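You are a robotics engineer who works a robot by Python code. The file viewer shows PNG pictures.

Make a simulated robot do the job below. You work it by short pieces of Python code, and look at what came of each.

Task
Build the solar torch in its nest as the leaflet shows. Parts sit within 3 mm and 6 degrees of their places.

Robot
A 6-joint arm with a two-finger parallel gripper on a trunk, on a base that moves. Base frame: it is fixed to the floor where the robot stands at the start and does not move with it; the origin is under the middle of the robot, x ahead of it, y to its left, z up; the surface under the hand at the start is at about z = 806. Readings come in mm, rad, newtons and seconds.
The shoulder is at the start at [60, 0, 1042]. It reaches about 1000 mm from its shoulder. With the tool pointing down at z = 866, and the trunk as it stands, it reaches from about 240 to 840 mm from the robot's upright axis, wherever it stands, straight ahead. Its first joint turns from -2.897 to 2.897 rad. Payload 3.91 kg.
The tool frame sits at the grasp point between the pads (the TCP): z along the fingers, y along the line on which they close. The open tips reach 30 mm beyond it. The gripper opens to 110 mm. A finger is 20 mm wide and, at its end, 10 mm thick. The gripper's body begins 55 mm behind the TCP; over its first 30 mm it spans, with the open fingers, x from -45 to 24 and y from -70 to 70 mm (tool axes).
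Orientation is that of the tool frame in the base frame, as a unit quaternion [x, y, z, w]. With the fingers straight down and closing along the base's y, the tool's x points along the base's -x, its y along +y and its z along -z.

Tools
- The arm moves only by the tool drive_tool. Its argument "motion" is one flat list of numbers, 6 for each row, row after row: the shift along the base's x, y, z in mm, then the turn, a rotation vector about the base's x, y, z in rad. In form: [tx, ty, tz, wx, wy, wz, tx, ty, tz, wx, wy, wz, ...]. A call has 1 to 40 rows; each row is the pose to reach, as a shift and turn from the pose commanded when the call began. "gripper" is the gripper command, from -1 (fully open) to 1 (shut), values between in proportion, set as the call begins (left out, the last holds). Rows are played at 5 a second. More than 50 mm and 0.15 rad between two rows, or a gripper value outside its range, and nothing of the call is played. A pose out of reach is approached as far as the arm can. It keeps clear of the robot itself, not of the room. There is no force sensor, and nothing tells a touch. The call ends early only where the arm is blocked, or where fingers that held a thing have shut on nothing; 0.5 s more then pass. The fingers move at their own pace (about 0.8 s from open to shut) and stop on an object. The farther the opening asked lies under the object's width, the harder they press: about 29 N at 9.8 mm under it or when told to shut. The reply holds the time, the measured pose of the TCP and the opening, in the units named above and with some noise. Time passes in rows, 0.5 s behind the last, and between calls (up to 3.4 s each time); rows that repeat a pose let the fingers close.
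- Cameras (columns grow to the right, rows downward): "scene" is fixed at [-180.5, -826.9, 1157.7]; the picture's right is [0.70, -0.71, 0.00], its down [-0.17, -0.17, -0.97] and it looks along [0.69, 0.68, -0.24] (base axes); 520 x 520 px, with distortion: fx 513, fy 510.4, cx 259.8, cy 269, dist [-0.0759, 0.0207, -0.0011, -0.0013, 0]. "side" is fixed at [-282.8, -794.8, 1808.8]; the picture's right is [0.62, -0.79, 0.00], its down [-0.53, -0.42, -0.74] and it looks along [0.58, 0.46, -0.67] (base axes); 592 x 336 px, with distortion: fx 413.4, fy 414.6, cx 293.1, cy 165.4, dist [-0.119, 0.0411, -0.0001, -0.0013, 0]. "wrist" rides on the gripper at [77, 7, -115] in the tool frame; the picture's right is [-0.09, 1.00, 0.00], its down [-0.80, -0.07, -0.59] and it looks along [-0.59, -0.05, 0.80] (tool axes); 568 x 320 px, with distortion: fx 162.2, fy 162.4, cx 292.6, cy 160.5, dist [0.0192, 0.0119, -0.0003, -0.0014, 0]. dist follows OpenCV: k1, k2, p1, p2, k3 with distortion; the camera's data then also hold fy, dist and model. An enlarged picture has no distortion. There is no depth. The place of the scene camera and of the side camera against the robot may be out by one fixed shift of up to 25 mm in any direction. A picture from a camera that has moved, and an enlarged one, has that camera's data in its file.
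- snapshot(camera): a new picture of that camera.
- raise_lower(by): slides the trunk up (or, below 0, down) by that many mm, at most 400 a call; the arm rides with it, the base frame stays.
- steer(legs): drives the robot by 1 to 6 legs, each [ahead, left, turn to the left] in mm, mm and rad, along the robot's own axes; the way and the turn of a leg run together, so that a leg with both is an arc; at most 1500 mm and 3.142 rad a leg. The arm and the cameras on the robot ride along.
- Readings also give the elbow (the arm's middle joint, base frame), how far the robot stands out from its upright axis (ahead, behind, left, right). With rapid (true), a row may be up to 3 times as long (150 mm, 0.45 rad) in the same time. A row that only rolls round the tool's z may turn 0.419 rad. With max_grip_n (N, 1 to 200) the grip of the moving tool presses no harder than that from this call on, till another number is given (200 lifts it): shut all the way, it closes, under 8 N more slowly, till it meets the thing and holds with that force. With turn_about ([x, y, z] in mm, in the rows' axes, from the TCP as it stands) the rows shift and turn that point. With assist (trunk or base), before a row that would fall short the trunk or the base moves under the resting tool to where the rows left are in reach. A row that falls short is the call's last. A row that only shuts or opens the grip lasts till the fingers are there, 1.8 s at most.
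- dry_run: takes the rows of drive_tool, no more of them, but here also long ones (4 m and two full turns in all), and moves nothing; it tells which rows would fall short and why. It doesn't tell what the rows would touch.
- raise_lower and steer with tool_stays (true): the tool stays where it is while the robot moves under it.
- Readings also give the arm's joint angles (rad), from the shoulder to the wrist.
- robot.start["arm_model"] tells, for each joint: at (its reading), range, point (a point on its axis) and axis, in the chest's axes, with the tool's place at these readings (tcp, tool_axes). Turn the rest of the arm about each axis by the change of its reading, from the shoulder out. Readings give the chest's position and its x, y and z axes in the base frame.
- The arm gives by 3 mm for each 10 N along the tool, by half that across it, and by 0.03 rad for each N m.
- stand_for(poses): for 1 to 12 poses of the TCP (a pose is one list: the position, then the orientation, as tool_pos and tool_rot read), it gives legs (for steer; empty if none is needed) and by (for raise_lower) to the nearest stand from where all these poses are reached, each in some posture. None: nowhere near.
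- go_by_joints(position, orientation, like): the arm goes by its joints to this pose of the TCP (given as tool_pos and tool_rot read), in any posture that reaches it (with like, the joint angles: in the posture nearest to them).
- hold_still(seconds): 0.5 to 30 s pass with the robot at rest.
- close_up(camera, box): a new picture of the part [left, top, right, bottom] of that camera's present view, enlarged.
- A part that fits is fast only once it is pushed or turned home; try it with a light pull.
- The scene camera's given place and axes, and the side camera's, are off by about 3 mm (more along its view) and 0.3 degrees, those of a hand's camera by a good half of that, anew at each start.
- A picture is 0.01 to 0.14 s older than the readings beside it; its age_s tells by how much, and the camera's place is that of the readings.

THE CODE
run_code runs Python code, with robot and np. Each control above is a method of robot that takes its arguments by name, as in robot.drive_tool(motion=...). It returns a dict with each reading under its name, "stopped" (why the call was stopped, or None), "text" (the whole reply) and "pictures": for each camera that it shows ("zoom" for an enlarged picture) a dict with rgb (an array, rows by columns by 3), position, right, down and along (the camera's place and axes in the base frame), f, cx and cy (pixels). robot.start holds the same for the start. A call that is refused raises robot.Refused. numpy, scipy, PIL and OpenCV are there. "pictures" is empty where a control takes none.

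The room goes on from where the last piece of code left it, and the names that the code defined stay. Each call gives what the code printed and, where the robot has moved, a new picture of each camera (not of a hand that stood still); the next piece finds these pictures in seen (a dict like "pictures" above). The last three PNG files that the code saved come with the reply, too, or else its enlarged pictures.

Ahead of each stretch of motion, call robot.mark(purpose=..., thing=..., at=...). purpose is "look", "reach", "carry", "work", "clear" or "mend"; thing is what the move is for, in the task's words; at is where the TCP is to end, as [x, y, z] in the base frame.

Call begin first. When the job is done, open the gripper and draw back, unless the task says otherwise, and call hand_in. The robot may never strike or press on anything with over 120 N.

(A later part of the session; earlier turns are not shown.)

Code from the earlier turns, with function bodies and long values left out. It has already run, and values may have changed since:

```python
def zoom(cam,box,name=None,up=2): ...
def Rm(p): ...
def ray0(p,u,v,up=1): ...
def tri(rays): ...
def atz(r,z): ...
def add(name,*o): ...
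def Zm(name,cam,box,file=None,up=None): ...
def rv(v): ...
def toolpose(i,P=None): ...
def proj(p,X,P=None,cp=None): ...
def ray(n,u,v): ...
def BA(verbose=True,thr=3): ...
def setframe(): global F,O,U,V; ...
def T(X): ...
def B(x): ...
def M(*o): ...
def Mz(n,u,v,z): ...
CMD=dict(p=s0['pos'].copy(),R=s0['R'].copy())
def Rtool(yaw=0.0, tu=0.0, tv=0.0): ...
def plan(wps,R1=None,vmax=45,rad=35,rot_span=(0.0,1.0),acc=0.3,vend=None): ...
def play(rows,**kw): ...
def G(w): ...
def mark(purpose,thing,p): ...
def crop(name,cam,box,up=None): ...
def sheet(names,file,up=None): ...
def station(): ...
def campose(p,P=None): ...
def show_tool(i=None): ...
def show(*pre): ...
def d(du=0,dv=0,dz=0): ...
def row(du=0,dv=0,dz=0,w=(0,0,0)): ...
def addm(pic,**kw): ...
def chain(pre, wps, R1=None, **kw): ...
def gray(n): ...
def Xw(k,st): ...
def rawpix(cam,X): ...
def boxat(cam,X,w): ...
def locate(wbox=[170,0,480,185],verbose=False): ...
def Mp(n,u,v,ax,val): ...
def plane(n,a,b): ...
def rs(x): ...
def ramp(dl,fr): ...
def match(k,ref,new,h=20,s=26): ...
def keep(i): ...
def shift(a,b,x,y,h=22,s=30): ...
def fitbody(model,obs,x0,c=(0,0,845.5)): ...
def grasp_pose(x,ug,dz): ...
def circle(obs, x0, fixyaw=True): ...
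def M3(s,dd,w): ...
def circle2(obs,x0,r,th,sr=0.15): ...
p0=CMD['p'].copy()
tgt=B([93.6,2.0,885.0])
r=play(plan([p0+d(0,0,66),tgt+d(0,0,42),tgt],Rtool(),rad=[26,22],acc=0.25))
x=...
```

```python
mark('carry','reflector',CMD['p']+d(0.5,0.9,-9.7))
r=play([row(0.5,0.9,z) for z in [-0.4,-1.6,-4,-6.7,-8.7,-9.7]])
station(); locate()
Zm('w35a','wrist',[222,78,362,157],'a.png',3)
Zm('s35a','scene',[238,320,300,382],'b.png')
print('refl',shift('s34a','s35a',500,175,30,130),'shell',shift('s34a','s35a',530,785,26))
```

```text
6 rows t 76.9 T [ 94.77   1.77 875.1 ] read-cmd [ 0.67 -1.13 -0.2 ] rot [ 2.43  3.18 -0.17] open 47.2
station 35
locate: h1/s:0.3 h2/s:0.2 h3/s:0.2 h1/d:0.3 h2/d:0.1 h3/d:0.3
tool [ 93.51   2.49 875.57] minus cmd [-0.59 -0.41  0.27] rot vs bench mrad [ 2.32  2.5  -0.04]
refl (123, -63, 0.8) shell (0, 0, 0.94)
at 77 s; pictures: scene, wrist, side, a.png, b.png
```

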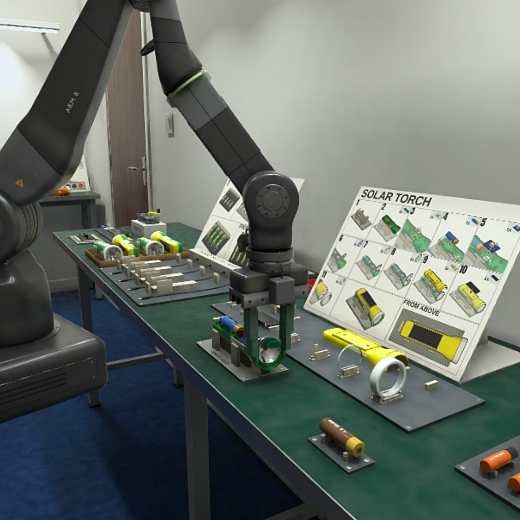

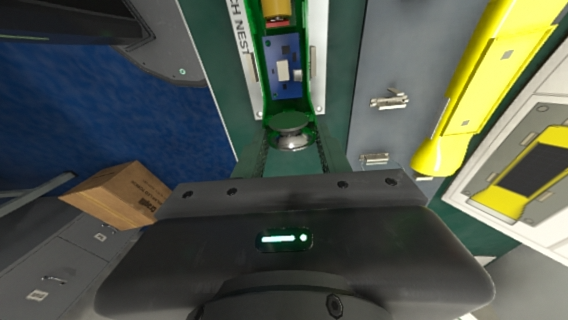

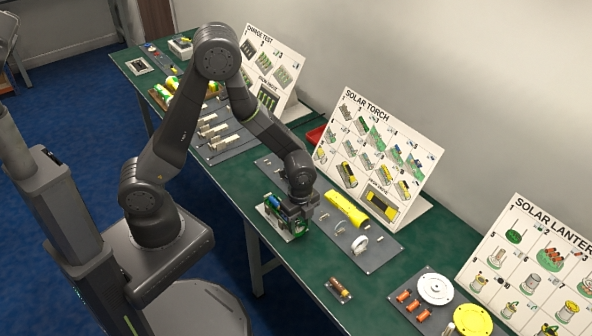

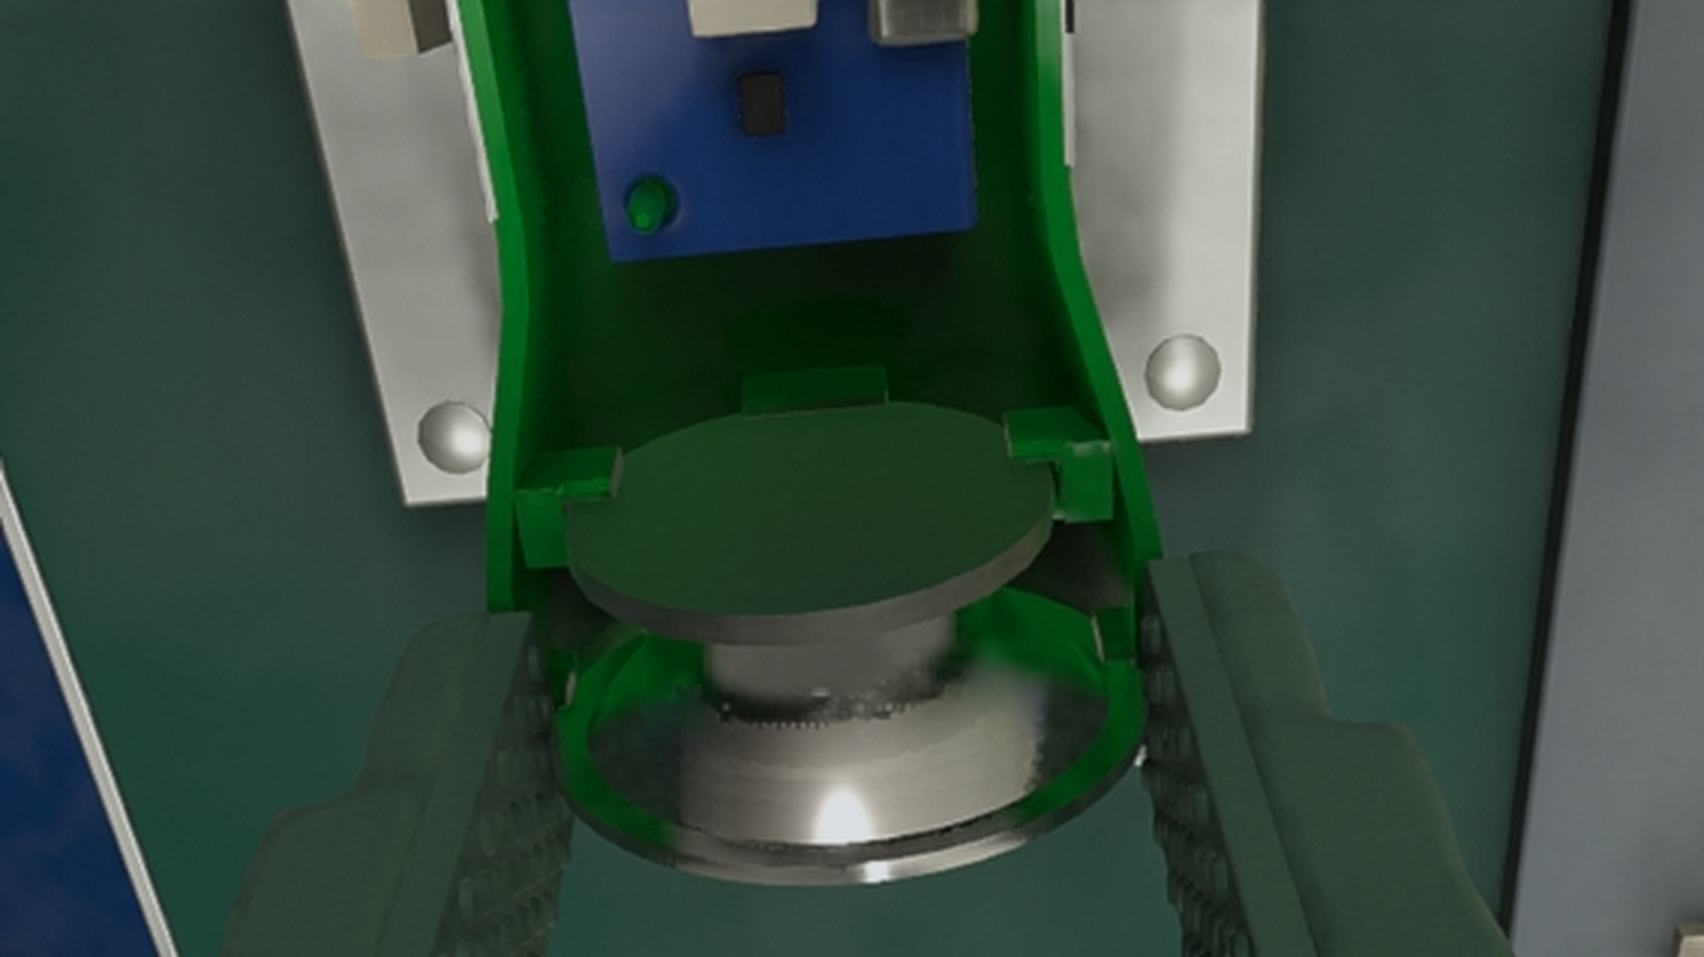

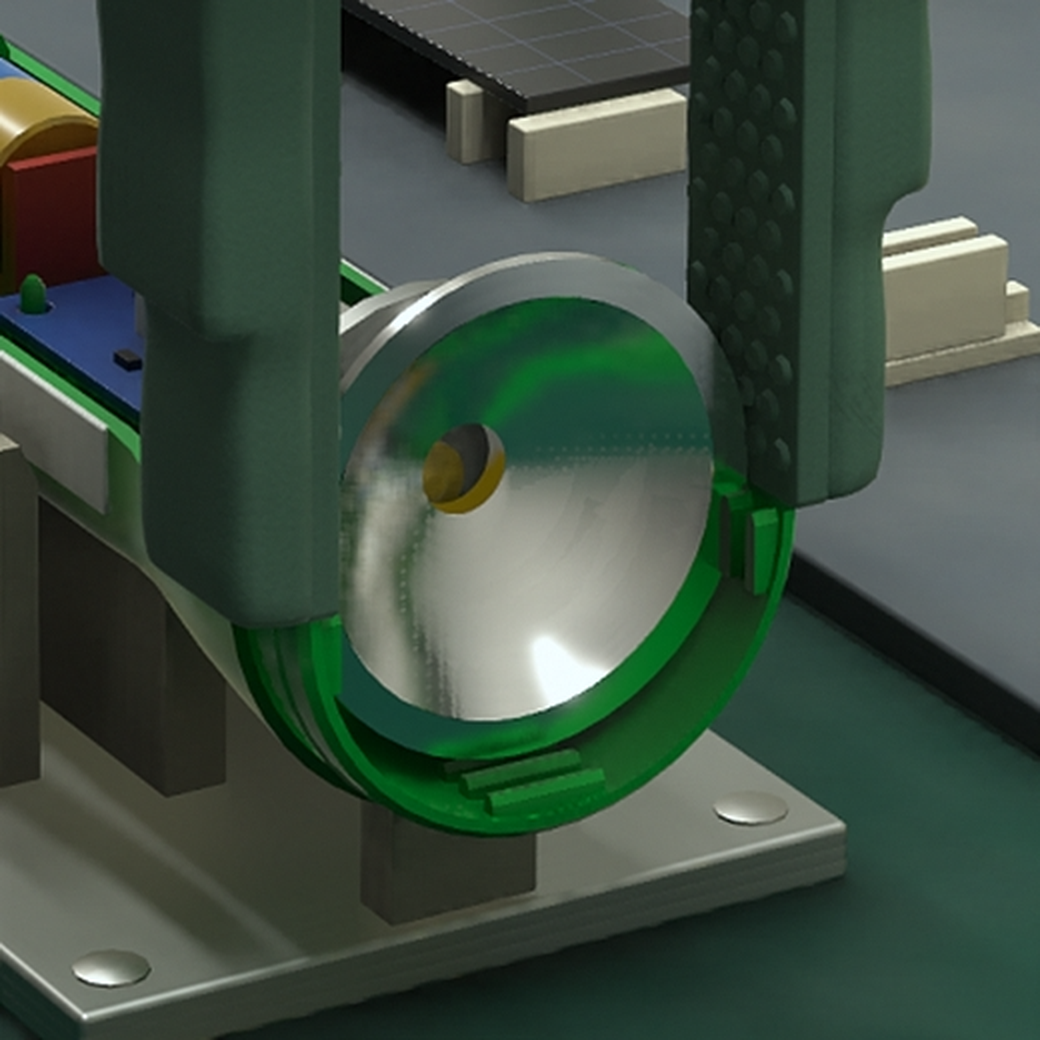

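```python
mark('clear','reflector',CMD['p'])
r=play([row()],gripper=G(60))
station()
Zm('w36a','wrist',[222,78,362,157],'a.png',3)
Zm('s36a','scene',[238,320,300,382],'b.png')
```

```text
1 rows t 77.7 T [ 93.56   3.2  875.9 ] read-cmd [-0.54  0.3   0.6 ] rot [ 0.84  4.39 -0.17] open 60.4
station 36
at 78 s; pictures: scene, wrist, side, a.png, b.png
```

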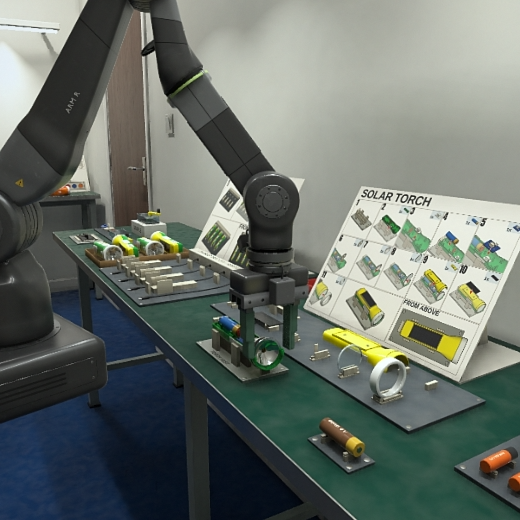

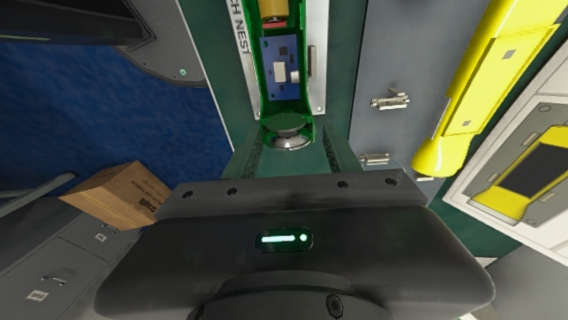

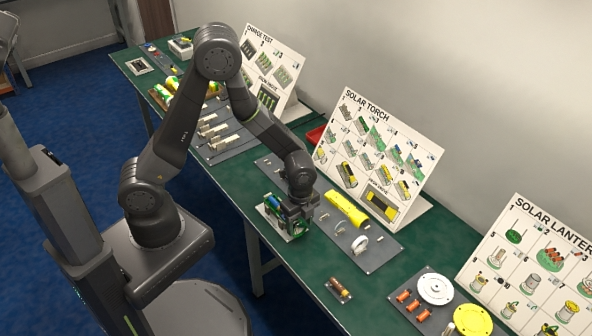

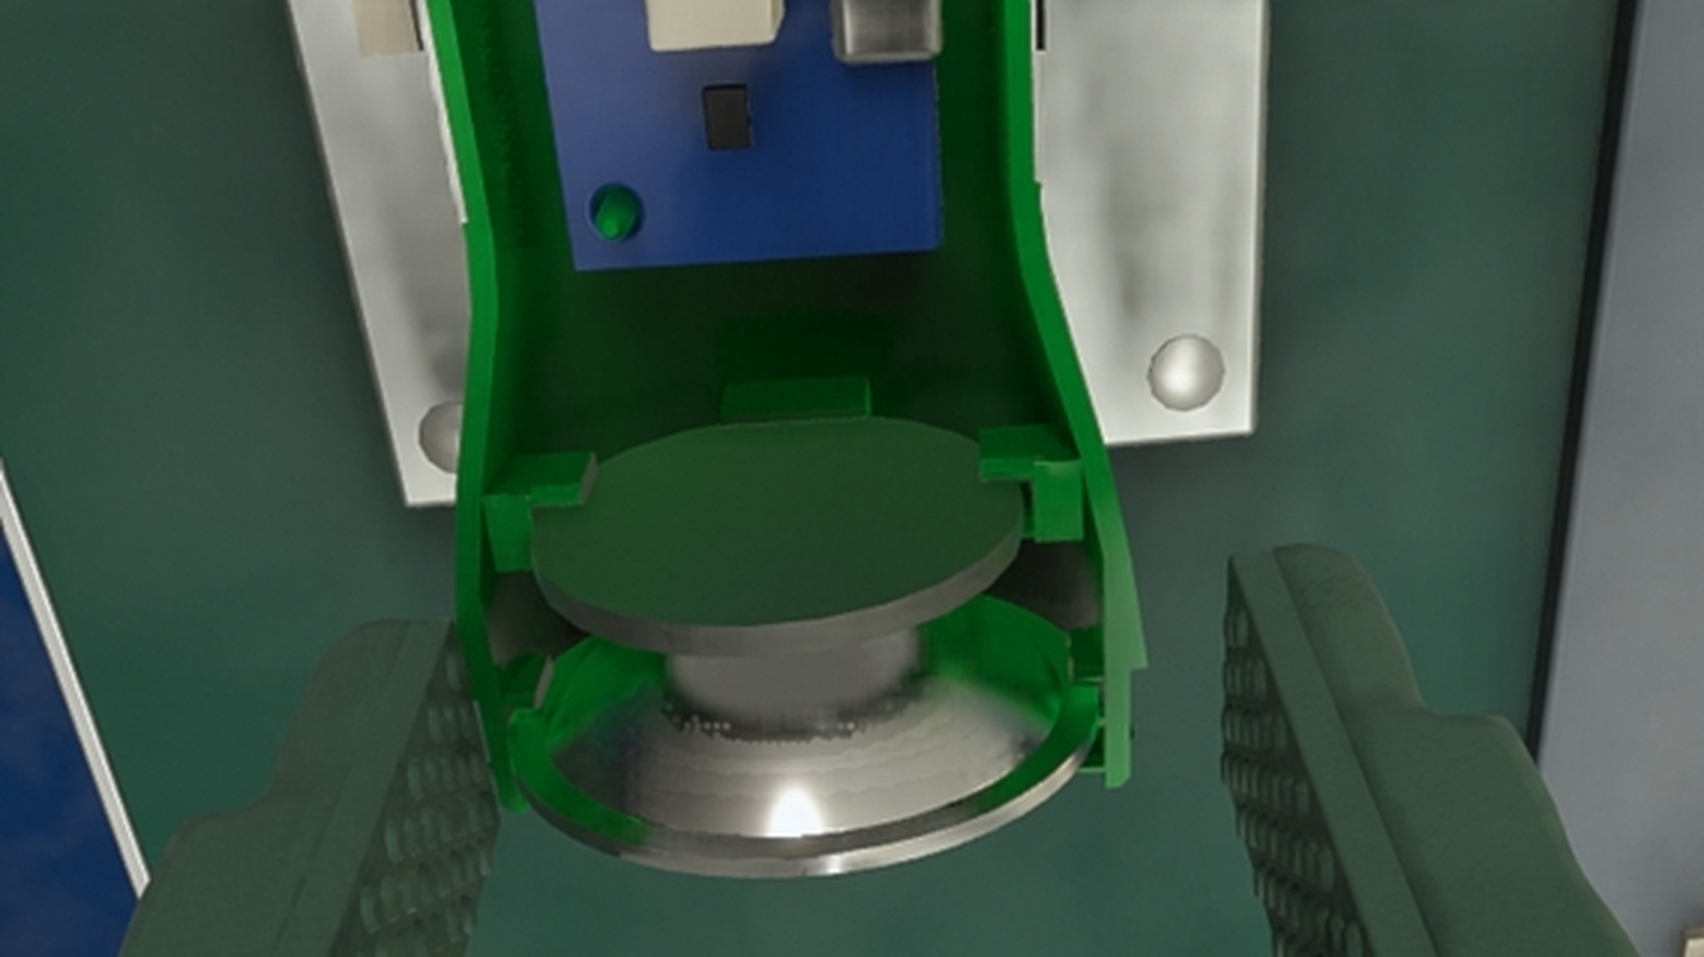

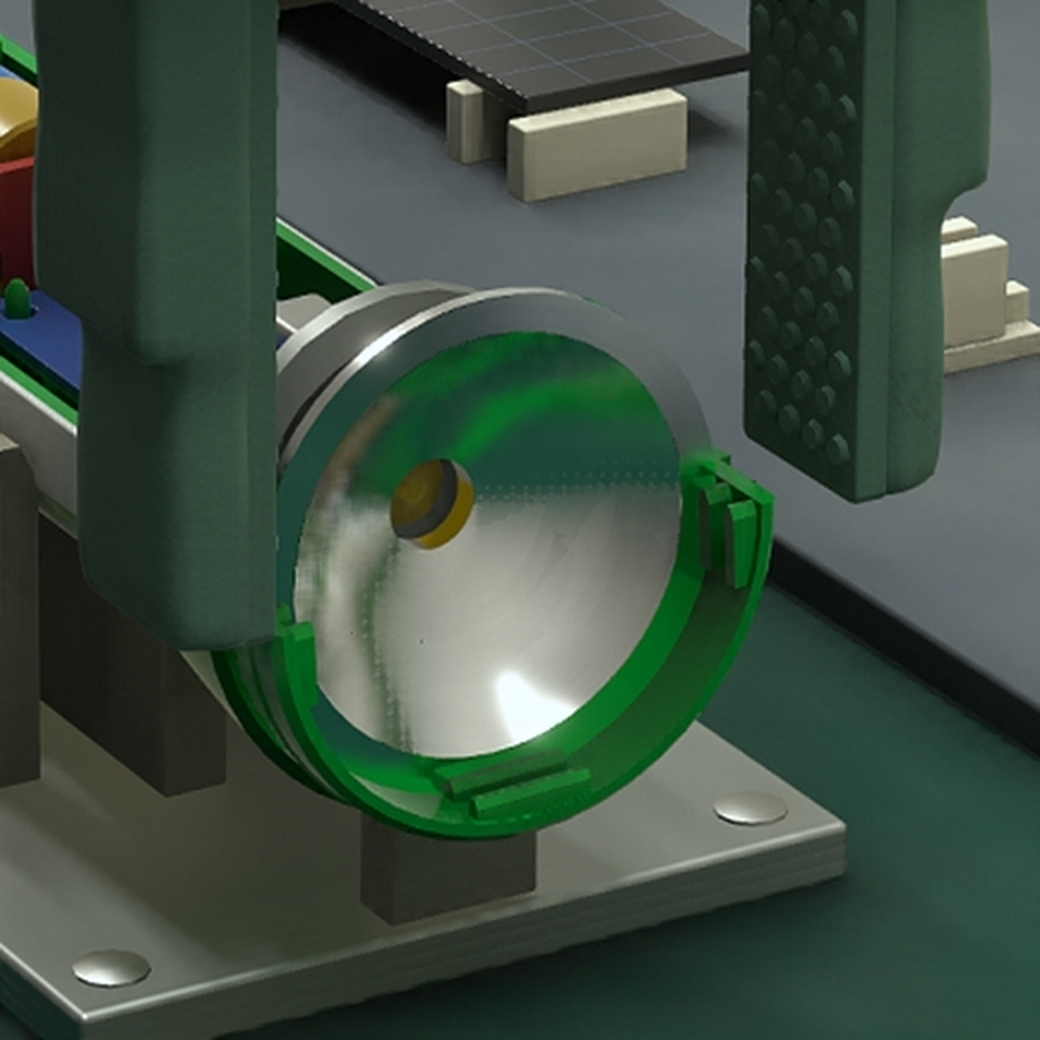

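```python
mark('clear','reflector',CMD['p']+d(0,-2,12))
r=play([row(0,-0.5,2),row(0,-1.5,6.5),row(0,-2,12)])
station(); locate()
Zm('w37a','wrist',[222,78,362,157],'a.png',3)
Zm('s37a','scene',[205,305,292,392],'b.png')
Zm('d37a','side',[270,204,330,238],'c.png',2)
```

```text
3 rows t 78.8 T [ 93.39   0.36 887.8 ] read-cmd [-0.71 -0.54  0.5 ] rot [ 2.43  3.18 -0.17] open 60.4
station 37
locate: C/w:0.7 p4a/w:28.4 p4b/w:1.1 h1/s:0.3 h2/s:0.1 h3/s:1.0 h1/d:0.1 h2/d:0.3 h3/d:0.7
tool [ 93.81   0.38 887.07] minus cmd [-0.29 -0.52 -0.23] rot vs bench mrad [ 4.74 -0.5  -1.32]
at 79 s; pictures: scene, wrist, side, a.png, b.png, c.png
```

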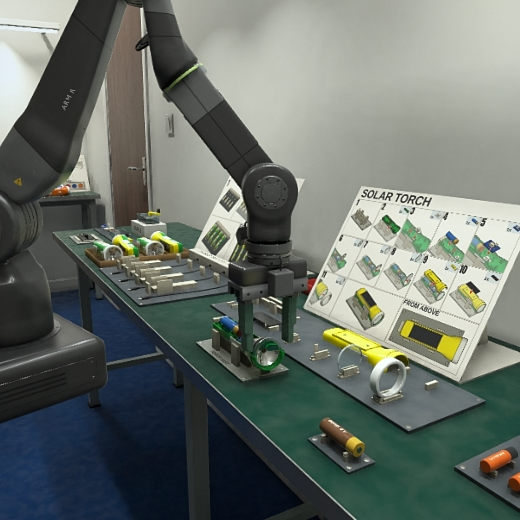

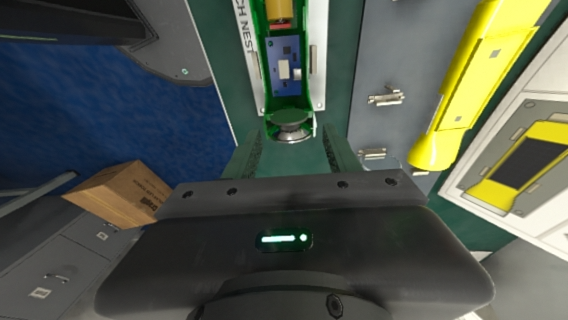

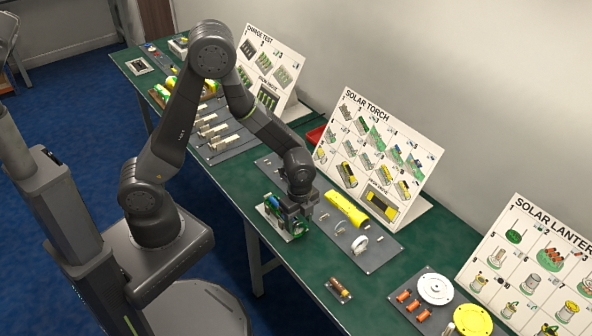

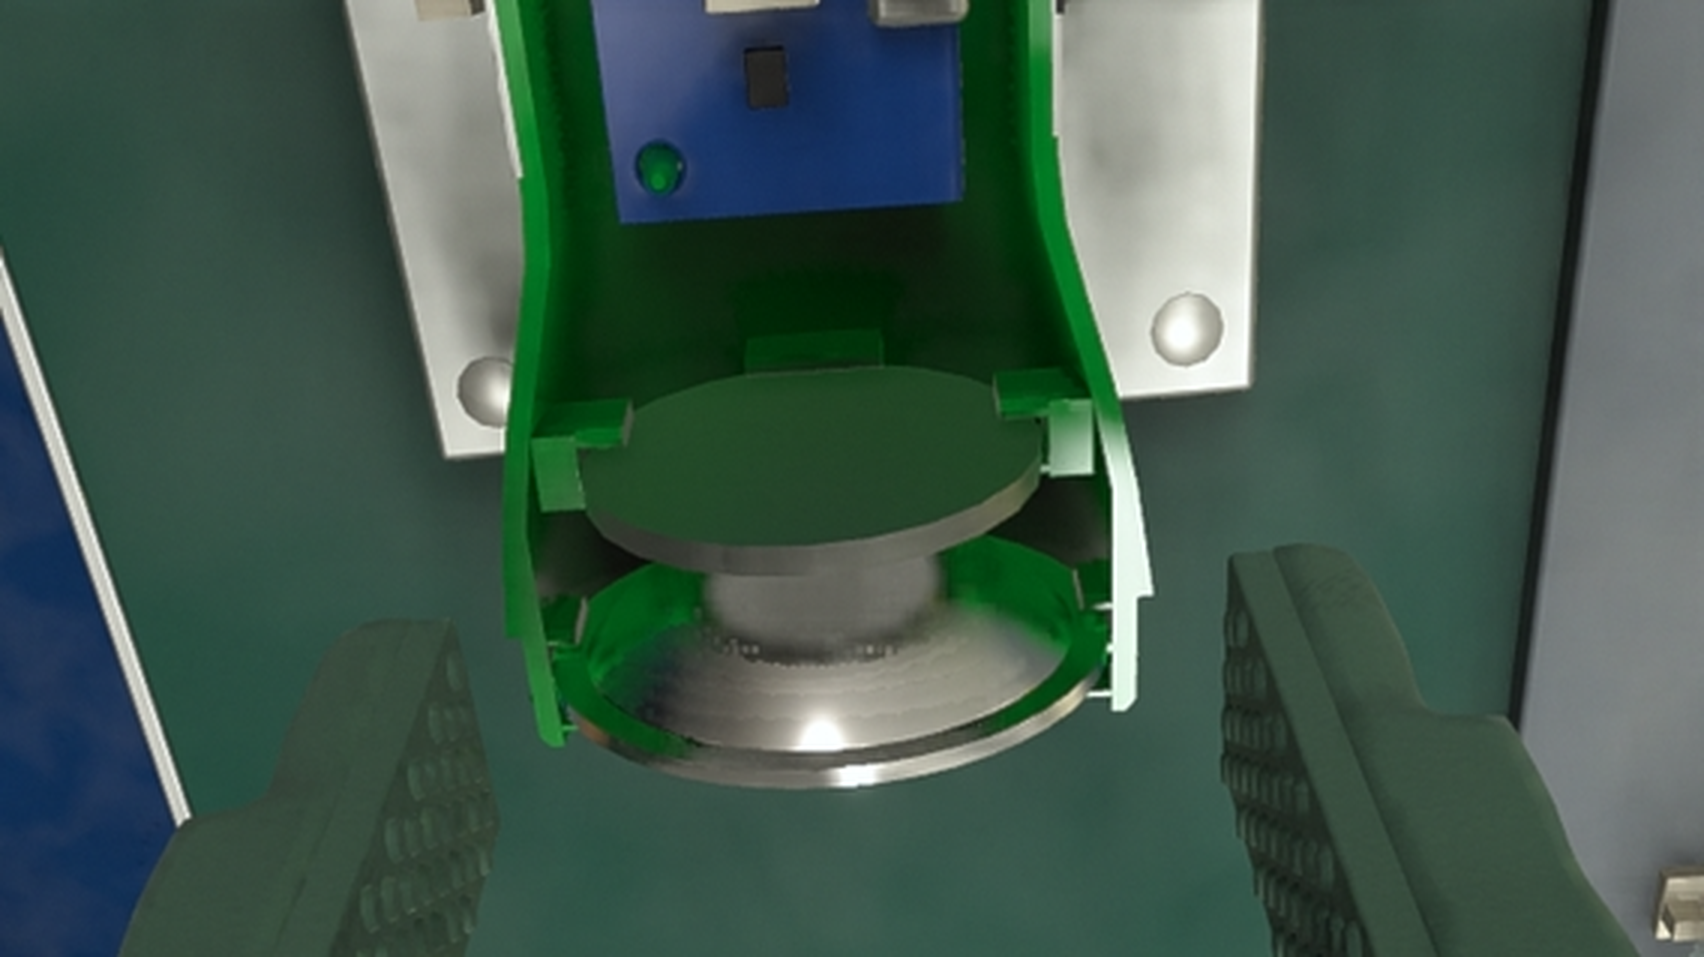

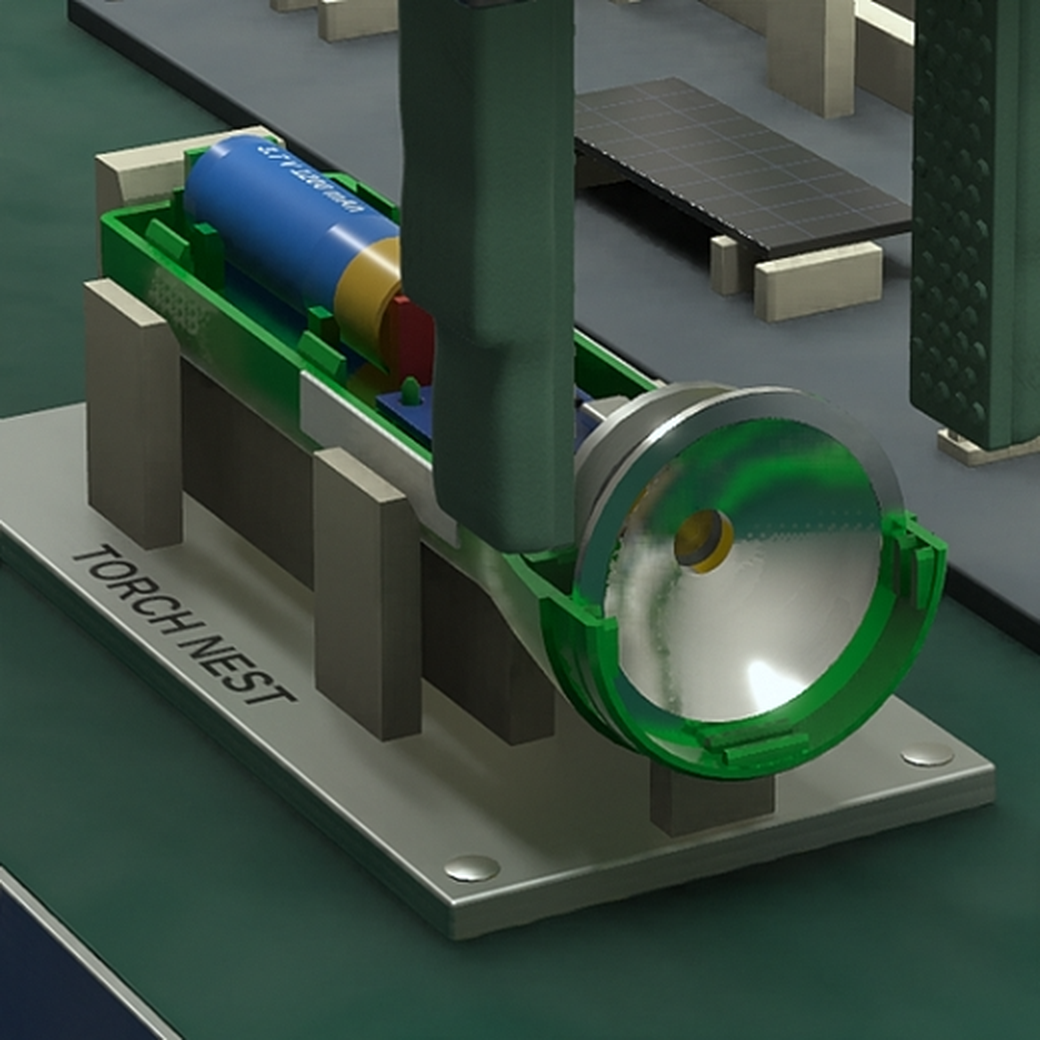

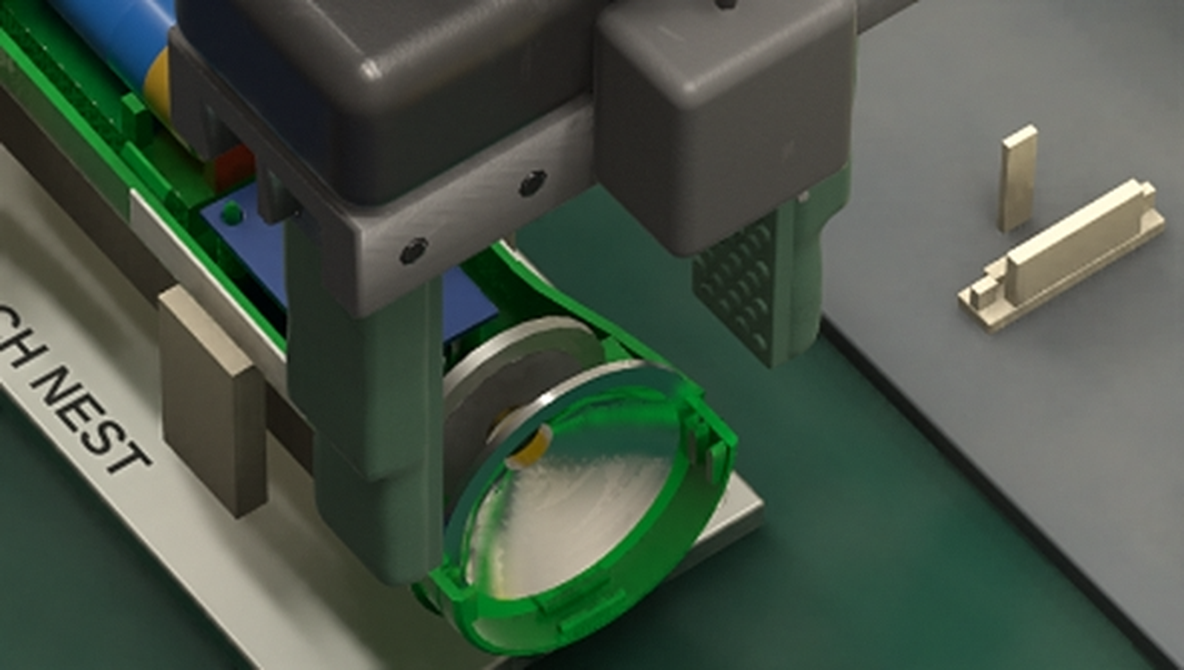

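```python
addm('w37a',C=(1187,329),p2b=(419,20)); keep(37); BA(False); show_tool()
print('blocks',Mz('w37a',1091,398,844.8),Mz('w37a',1093,474,844.8),Mz('w37a',532,441,844.8),Mz('w37a',543,511,844.8))
print('ribs',[Mz('w37a',*p,845) for p in [(1103,606),(1108,650),(1100,694),(555,648),(568,730)]])
print('lip',Mz('w37a',1122,710,845.3),Mz('w37a',556,746,845.3),'step',Mz('w37a',1154,594,845.3),Mz('w37a',506,636,845.3))
tgt=B([156.8,110.6,861.3]); p0=CMD['p'].copy()
mark('reach','lens',tgt)
r=play(plan([p0+d(0,0,36),tgt+d(0,0,56),tgt],Rtool(),rad=[20,26],acc=0.25))
station(); locate([100,0,420,185])
Zm('w38a','wrist',[215,90,370,177],'a.png',2)
Zm('s38a','scene',[305,305,392,392],'b.png')
```

```text
tool [ 93.69   0.31 887.17] minus cmd [-0.41 -0.59 -0.13] rot vs bench mrad [ 3.62  1.58 -0.32]
blocks [ 75.24  21.94 844.8 ] [ 81.7   21.99 844.8 ] [ 74.72 -23.98 844.8 ] [ 80.79 -24.18 844.8 ]
ribs [array([ 93.63,  22.62, 845.  ]), array([ 97.87,  23.  , 845.  ]), array([102.14,  22.23, 845.  ]), array([ 93.3 , -25.41, 845.  ]), array([101.45, -25.69, 845.  ])]
lip [103.77  24.14 845.3 ] [102.81 -27.   845.3 ] step [ 92.75  26.99 845.3 ] [ 91.63 -29.4  845.3 ]
9 rows t 81.0 T [155.29 109.87 861.3 ] read-cmd [-1.51 -0.73  0.  ] rot [ 0.84  4.39 -0.17] open 60.4
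station 38
locate: r4/w:0.7 h1/s:1.3 h2/s:0.9 h3/s:0.9 h1/d:0.6 h2/d:0.6 h3/d:1.1
tool [154.46 109.53 861.95] minus cmd [-2.34 -1.07  0.65] rot vs bench mrad [-2.24  4.92  3.24]
at 81 s; pictures: scene, wrist, side, a.png, b.png
```

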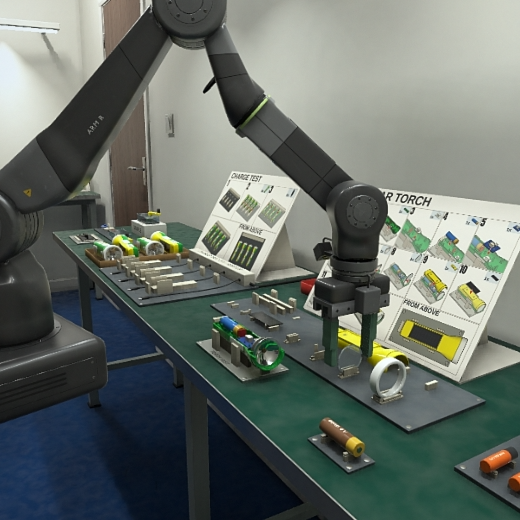

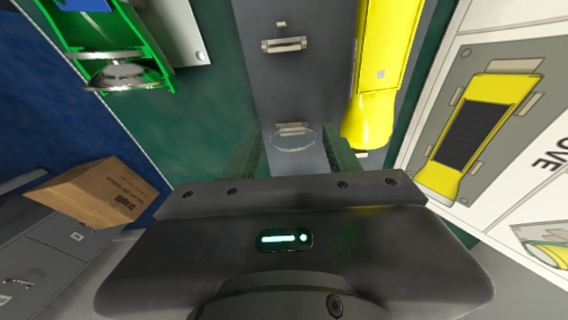

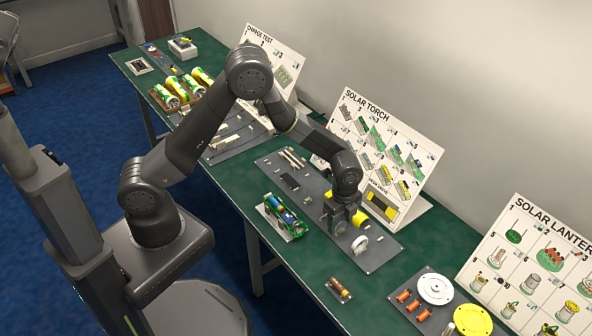

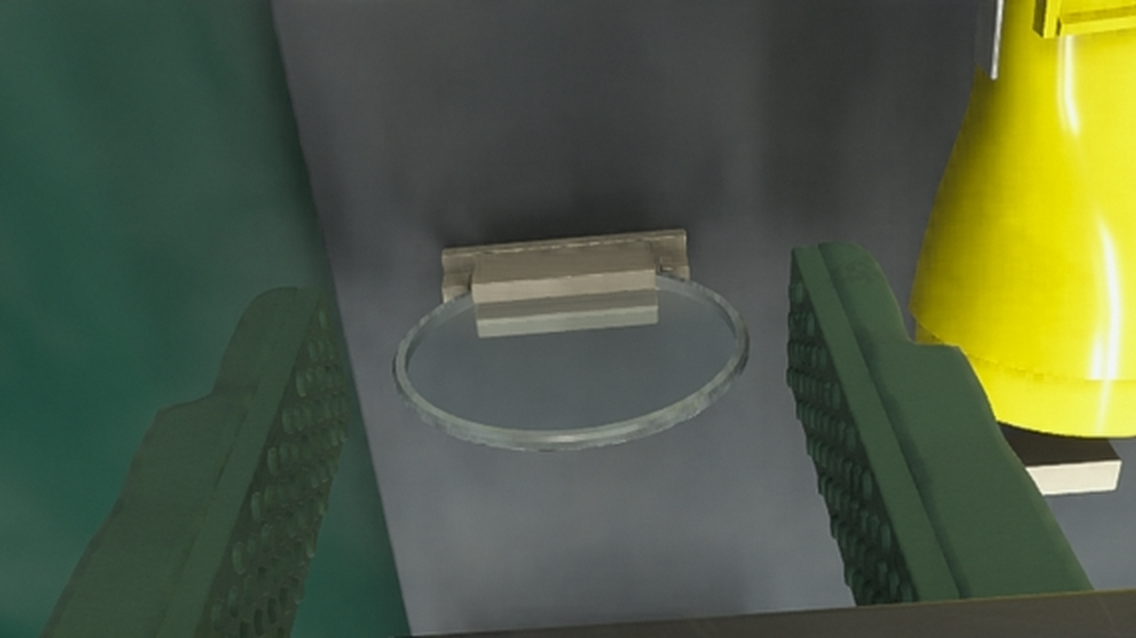

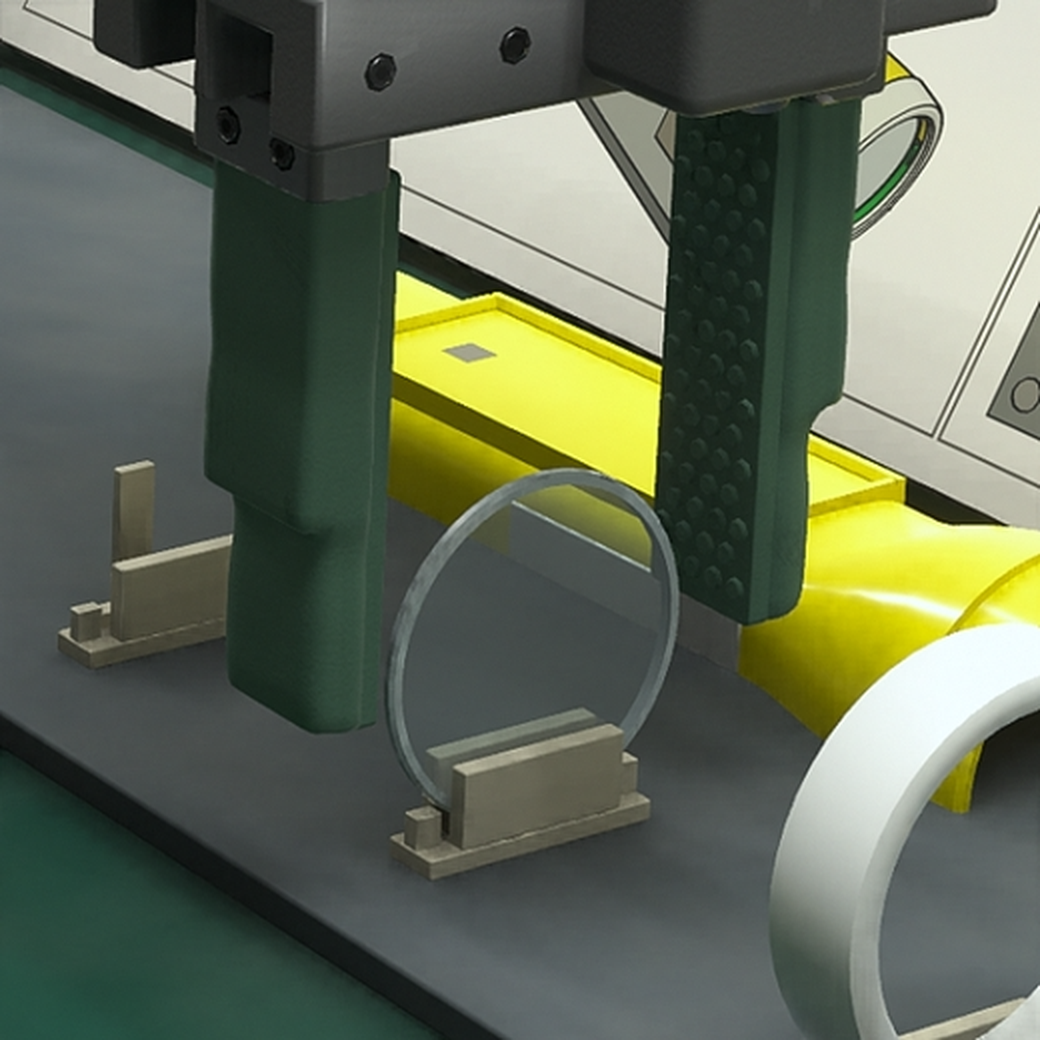

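```python
r=play([row(1.0,1.1,-0.8)]*4,gripper=1,max_grip_n=14)
assert 44<r['opening']<50
p0=CMD['p'].copy(); tgt=B([99.2,-1.0,886.0])
mark('carry','lens',B([99,-1.3,876.5]))
r=play(plan([p0+d(0,0,66),tgt+d(1.5,0,42),tgt],Rtool(-1.15),rad=[26,22],acc=0.25))
station(); locate()
Zm('w39a','wrist',[222,78,362,157],'a.png',3)
Zm('s39a','scene',[238,320,300,382],'b.png')
Zm('d39a','side',[270,204,330,238],'c.png',2)
```

```text
4 rows t 82.0 T [157.88 110.67 861.7 ] read-cmd [ 0.08 -1.03  1.2 ] rot [-1.96  4.02 -2.97] open 47.3
9 rows t 84.2 T [ 98.18  -0.11 885.  ] read-cmd [-1.02  0.89 -1.  ] rot [0.89 4.38 4.3 ] open 47.3
station 39
locate: C/w:0.6 p2b/w:1.1 p4a/w:20.6 p4b/w:23.4 h1/s:0.5 h2/s:0.4 h3/s:0.1 h1/d:0.5 h2/d:0.3 h3/d:0.4
tool [ 97.63  -0.65 885.79] minus cmd [-1.57  0.35 -0.21] rot vs bench mrad [  1.49   2.7  -17.81]
at 84 s; pictures: scene, wrist, side, a.png, b.png, c.png
```

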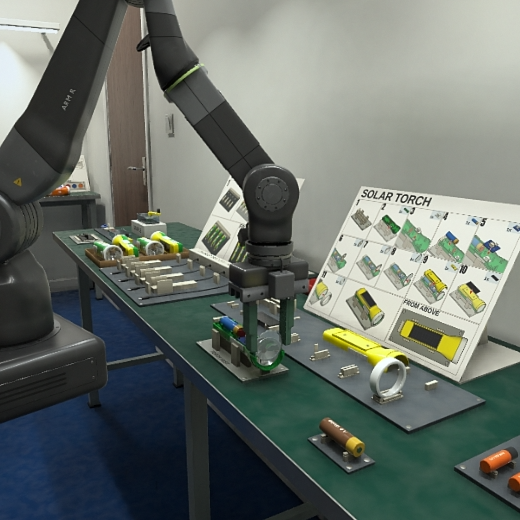

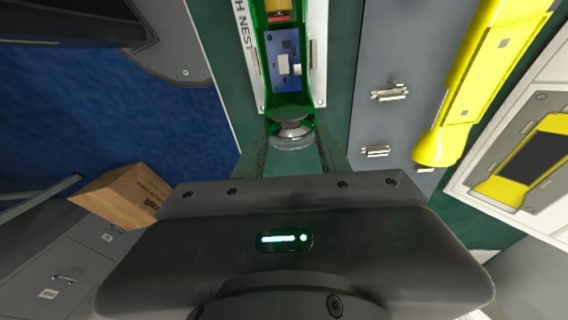

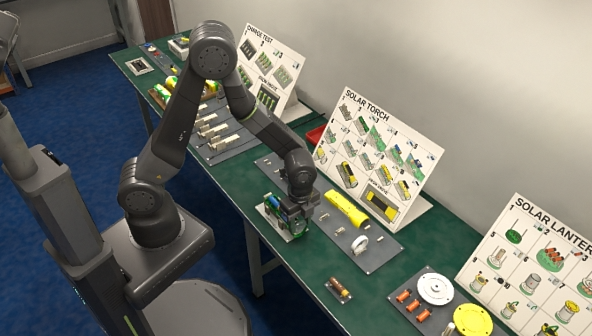

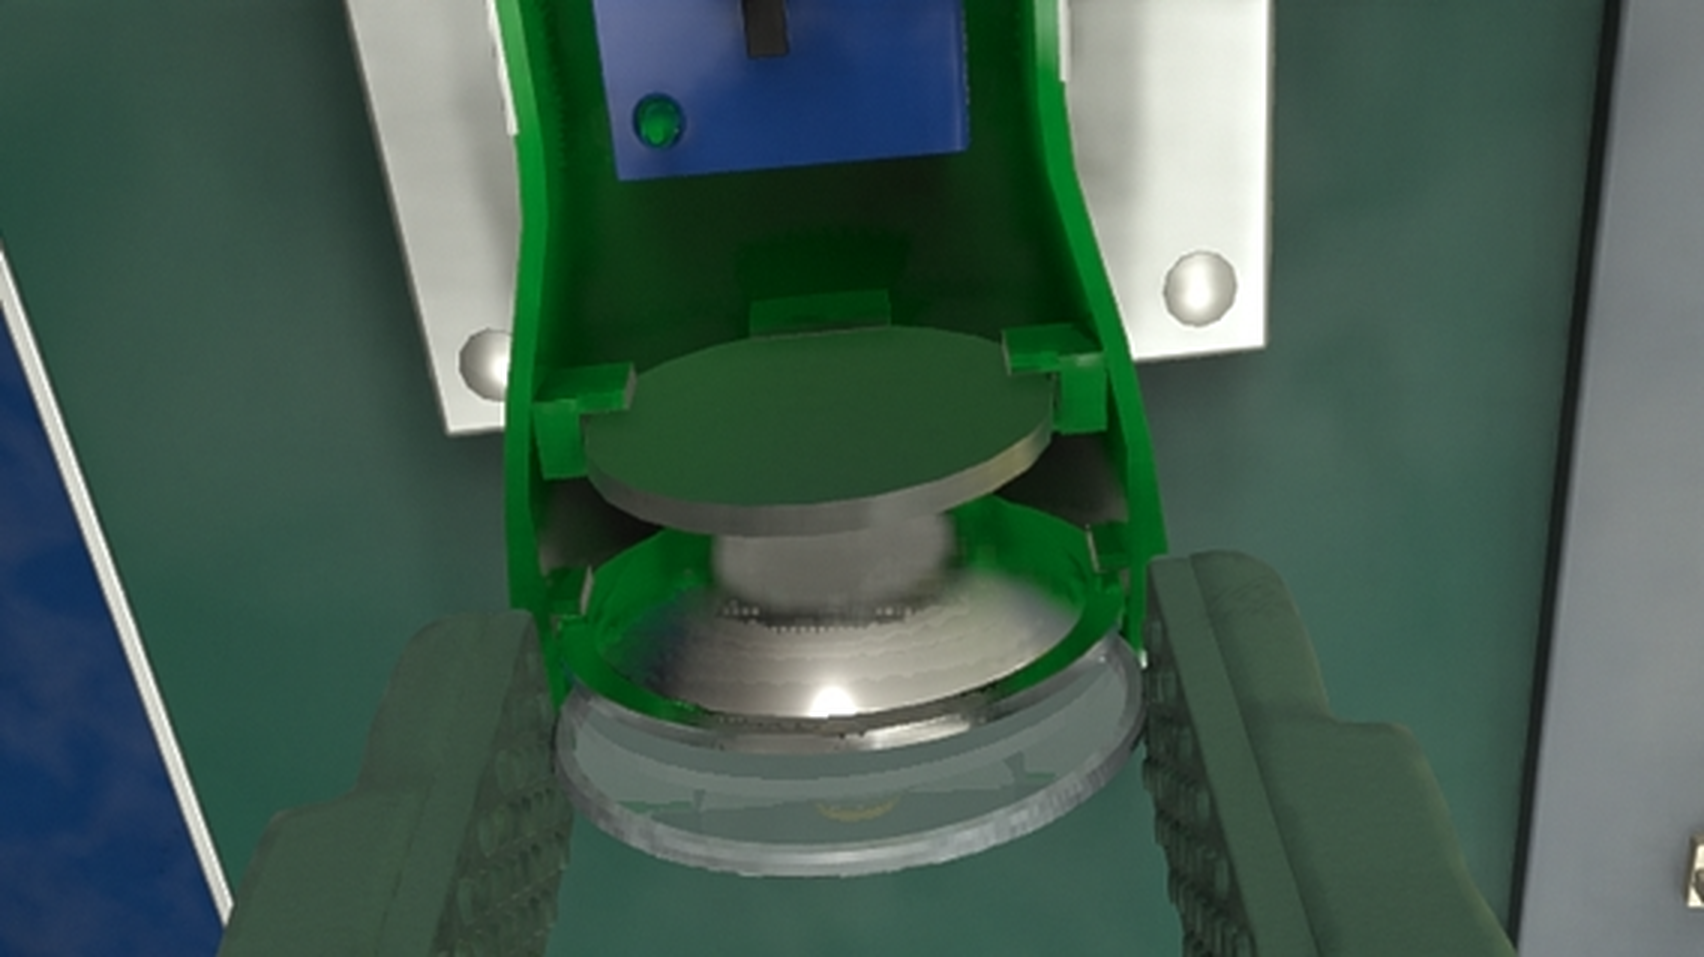

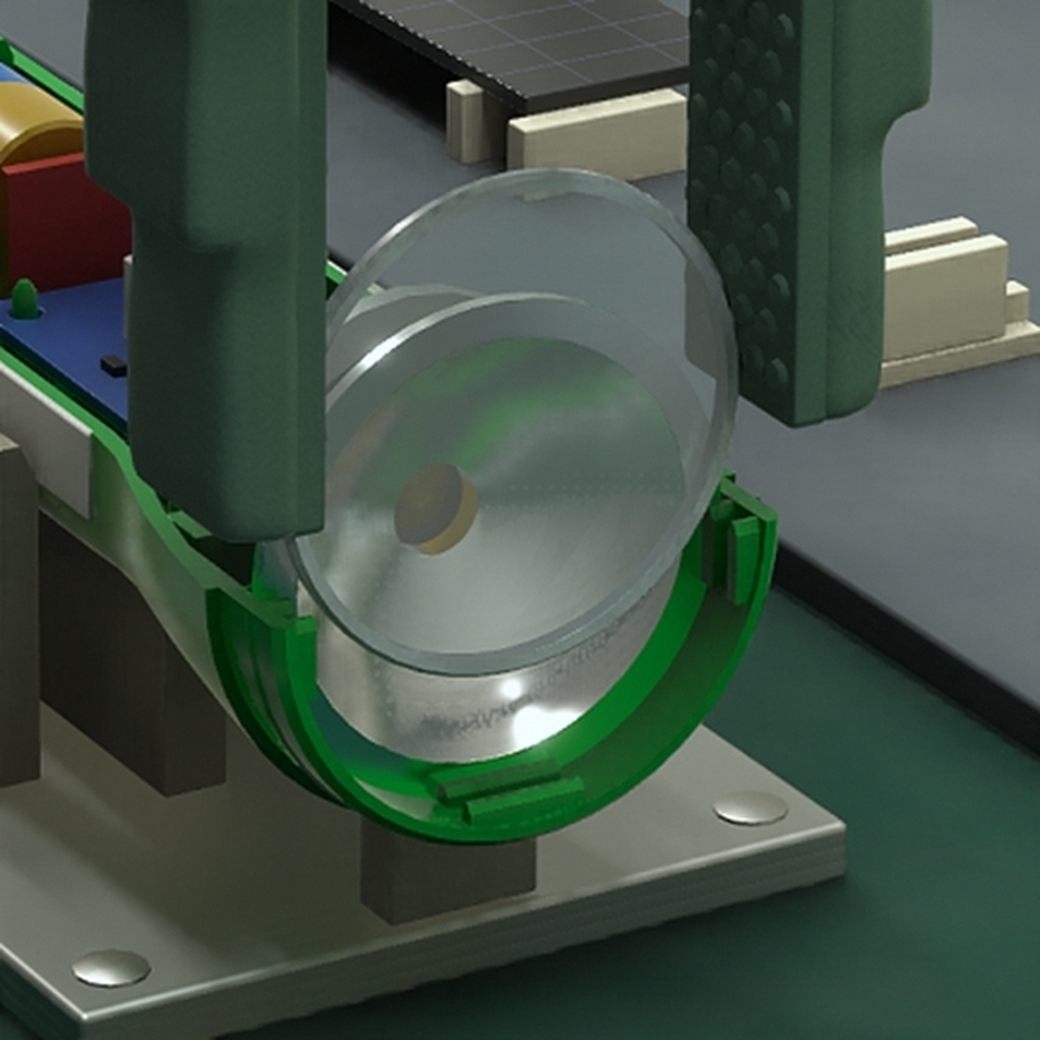

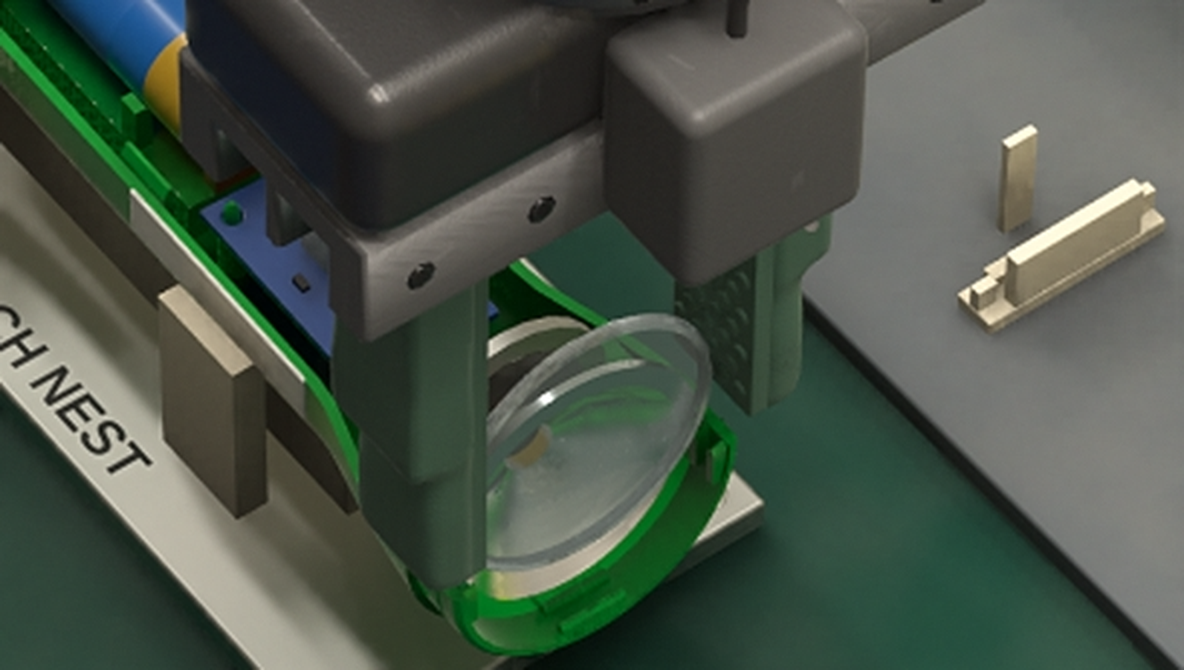

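```python
addm('w39a',C=(1200,288)); keep(39); BA(False); show_tool()
x=circle2([('w39a',*p,.5) for p in [(830,877),(1000,851),(680,860),(600,829),(1100,794)]]+[('w39a',*p,0) for p in [(555,745),(1145,700)]]
 +[('s39a',*p,.5) for p in [(739,370),(470,676),(600,629),(700,516),(360,645),(300,570),(660,204)]]+[('s39a',*p,-.5) for p in [(545,168),(400,220),(340,285)]]
 +[('d39a',*p,.5) for p in [(711,372),(520,571),(630,513)]]+[('d39a',*p,-.5) for p in [(655,313),(570,339),(510,392)]],[99,-1,857],24.1,1.8,0.3)
xr=circle2([('w39a',*p,.5) for p in [(830,754),(1000,721),(680,737)]]+[('w39a',*p,-.5) for p in [(830,735)]]
 +[('s39a',*p,-.5) for p in [(520,292),(400,333)]]+[('s37a',*p,.5) for p in [(905,510),(850,417)]]+[('s37a',*p,-.5) for p in [(770,386),(660,428),(575,580)]]
 +[('d37a',*p,-.5) for p in [(630,359),(540,398)]],[95,-1,845],24.2,1.6,0.2)
print('blocks',Mz('w39a',1104,352,844.8),Mz('w39a',1107,430,844.8),Mz('w39a',534,405,844.8),Mz('w39a',546,480,844.8))
print('rib s',[Mp('s39a',*p,1,20.9) for p in [(713,505),(738,523)]])
```

```text
tool [ 97.66  -0.67 885.75] minus cmd [-1.54  0.33 -0.25] rot vs bench mrad [  0.92   3.9  -16.52]
centre [ 97.7   -0.66 857.58] tilt(top to head) yaw deg [ 0.6 -1.1] r thick [24.12  1.82] res [ 1.  -3.8  2.6 -0.7 -1.9  1.1  1.  -0.6  0.9 -0.5 -1.3  1.1  0.4  0.7  0.   0.8 -2.1 -1.2  0.5  0.2  0.5  2.  -0.8  0.1  0.1]
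centre [ 94.37  -0.72 844.7 ] tilt(top to head) yaw deg [ 1.65 -2.13] r thick [24.03  1.63] res [-0.6  0.   0.6 -0.2  0.2 -0.3  0.1 -2.8  0.6  0.4 -0.5  0.6 -0.  -0.9  0.1]
blocks [ 75.33  22.19 844.8 ] [ 81.73  22.24 844.8 ] [ 74.81 -23.73 844.8 ] [ 81.12 -24.01 844.8 ]
rib s [array([ 98.66,  20.9 , 845.31]), array([103.01,  20.9 , 845.13])]
at 84 s; pictures: none, as the robot has not moved
```

```python
mark('carry','lens',CMD['p']+d(1.7,-0.5,-9.3))
r=play([row(1.2,-0.4,-0.6),row(1.7,-0.5,-1.8)])
station(); t=locate([222,78,362,157])
def held(x,i0,i1):
    t0,R0=toolpose(i0); t1,R1=toolpose(i1); return T(t1+R1@R0.T@(B(x[:3])-t0))
c=held(x,39,40); print('lens',c)
if abs(c[0]-99.6)<0.7 and abs(c[1]+1.2)<0.8:
    dl=(np.clip(99.6-c[0],-.4,.4),np.clip(-1.2-c[1],-.4,.4),876.6-t[2])
    r=play([row(dl[0],dl[1],dl[2]*f) for f in [.15,.4,.7,.9,1]])
    station(); locate([222,78,362,157]); print('lens',held(x,39,41))
Zm('w41a','wrist',[222,78,362,157],'a.png',2)
Zm('s41a','scene',[238,320,300,382],'b.png')
Zm('d41a','side',[270,204,330,238],'c.png',2)
```

```text
2 rows t 84.9 T [101.1   -0.57 884.4 ] read-cmd [0.2  0.93 0.2 ] rot [0.89 4.38 4.3 ] open 47.3
station 40
locate: B/w:10.9 C/w:0.8 h1/s:0.8 h2/s:0.2 h3/s:0.5 h1/d:0.2 h2/d:0.2 h3/d:1.0
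tool [100.11  -1.   884.51] minus cmd [-0.79  0.5   0.31] rot vs bench mrad [ -0.35   1.54 -16.19]
lens [100.21  -1.03 856.34]
5 rows t 86.1 T [100.74  -0.77 877.9 ] read-cmd [0.24 0.9  1.61] rot [2.46 3.15 4.3 ] open 47.3
station 41
locate: B/w:9.4 C/w:0.7 h1/s:0.5 h2/s:0.3 h3/s:0.3 h1/d:0.5 h2/d:0.1 h3/d:0.2
tool [100.65  -1.05 877.46] minus cmd [0.15 0.62 1.16] rot vs bench mrad [  0.82   1.66 -17.05]
lens [100.75  -1.05 849.28]
at 86 s; pictures: scene, wrist, side, a.png, b.png, c.png
```

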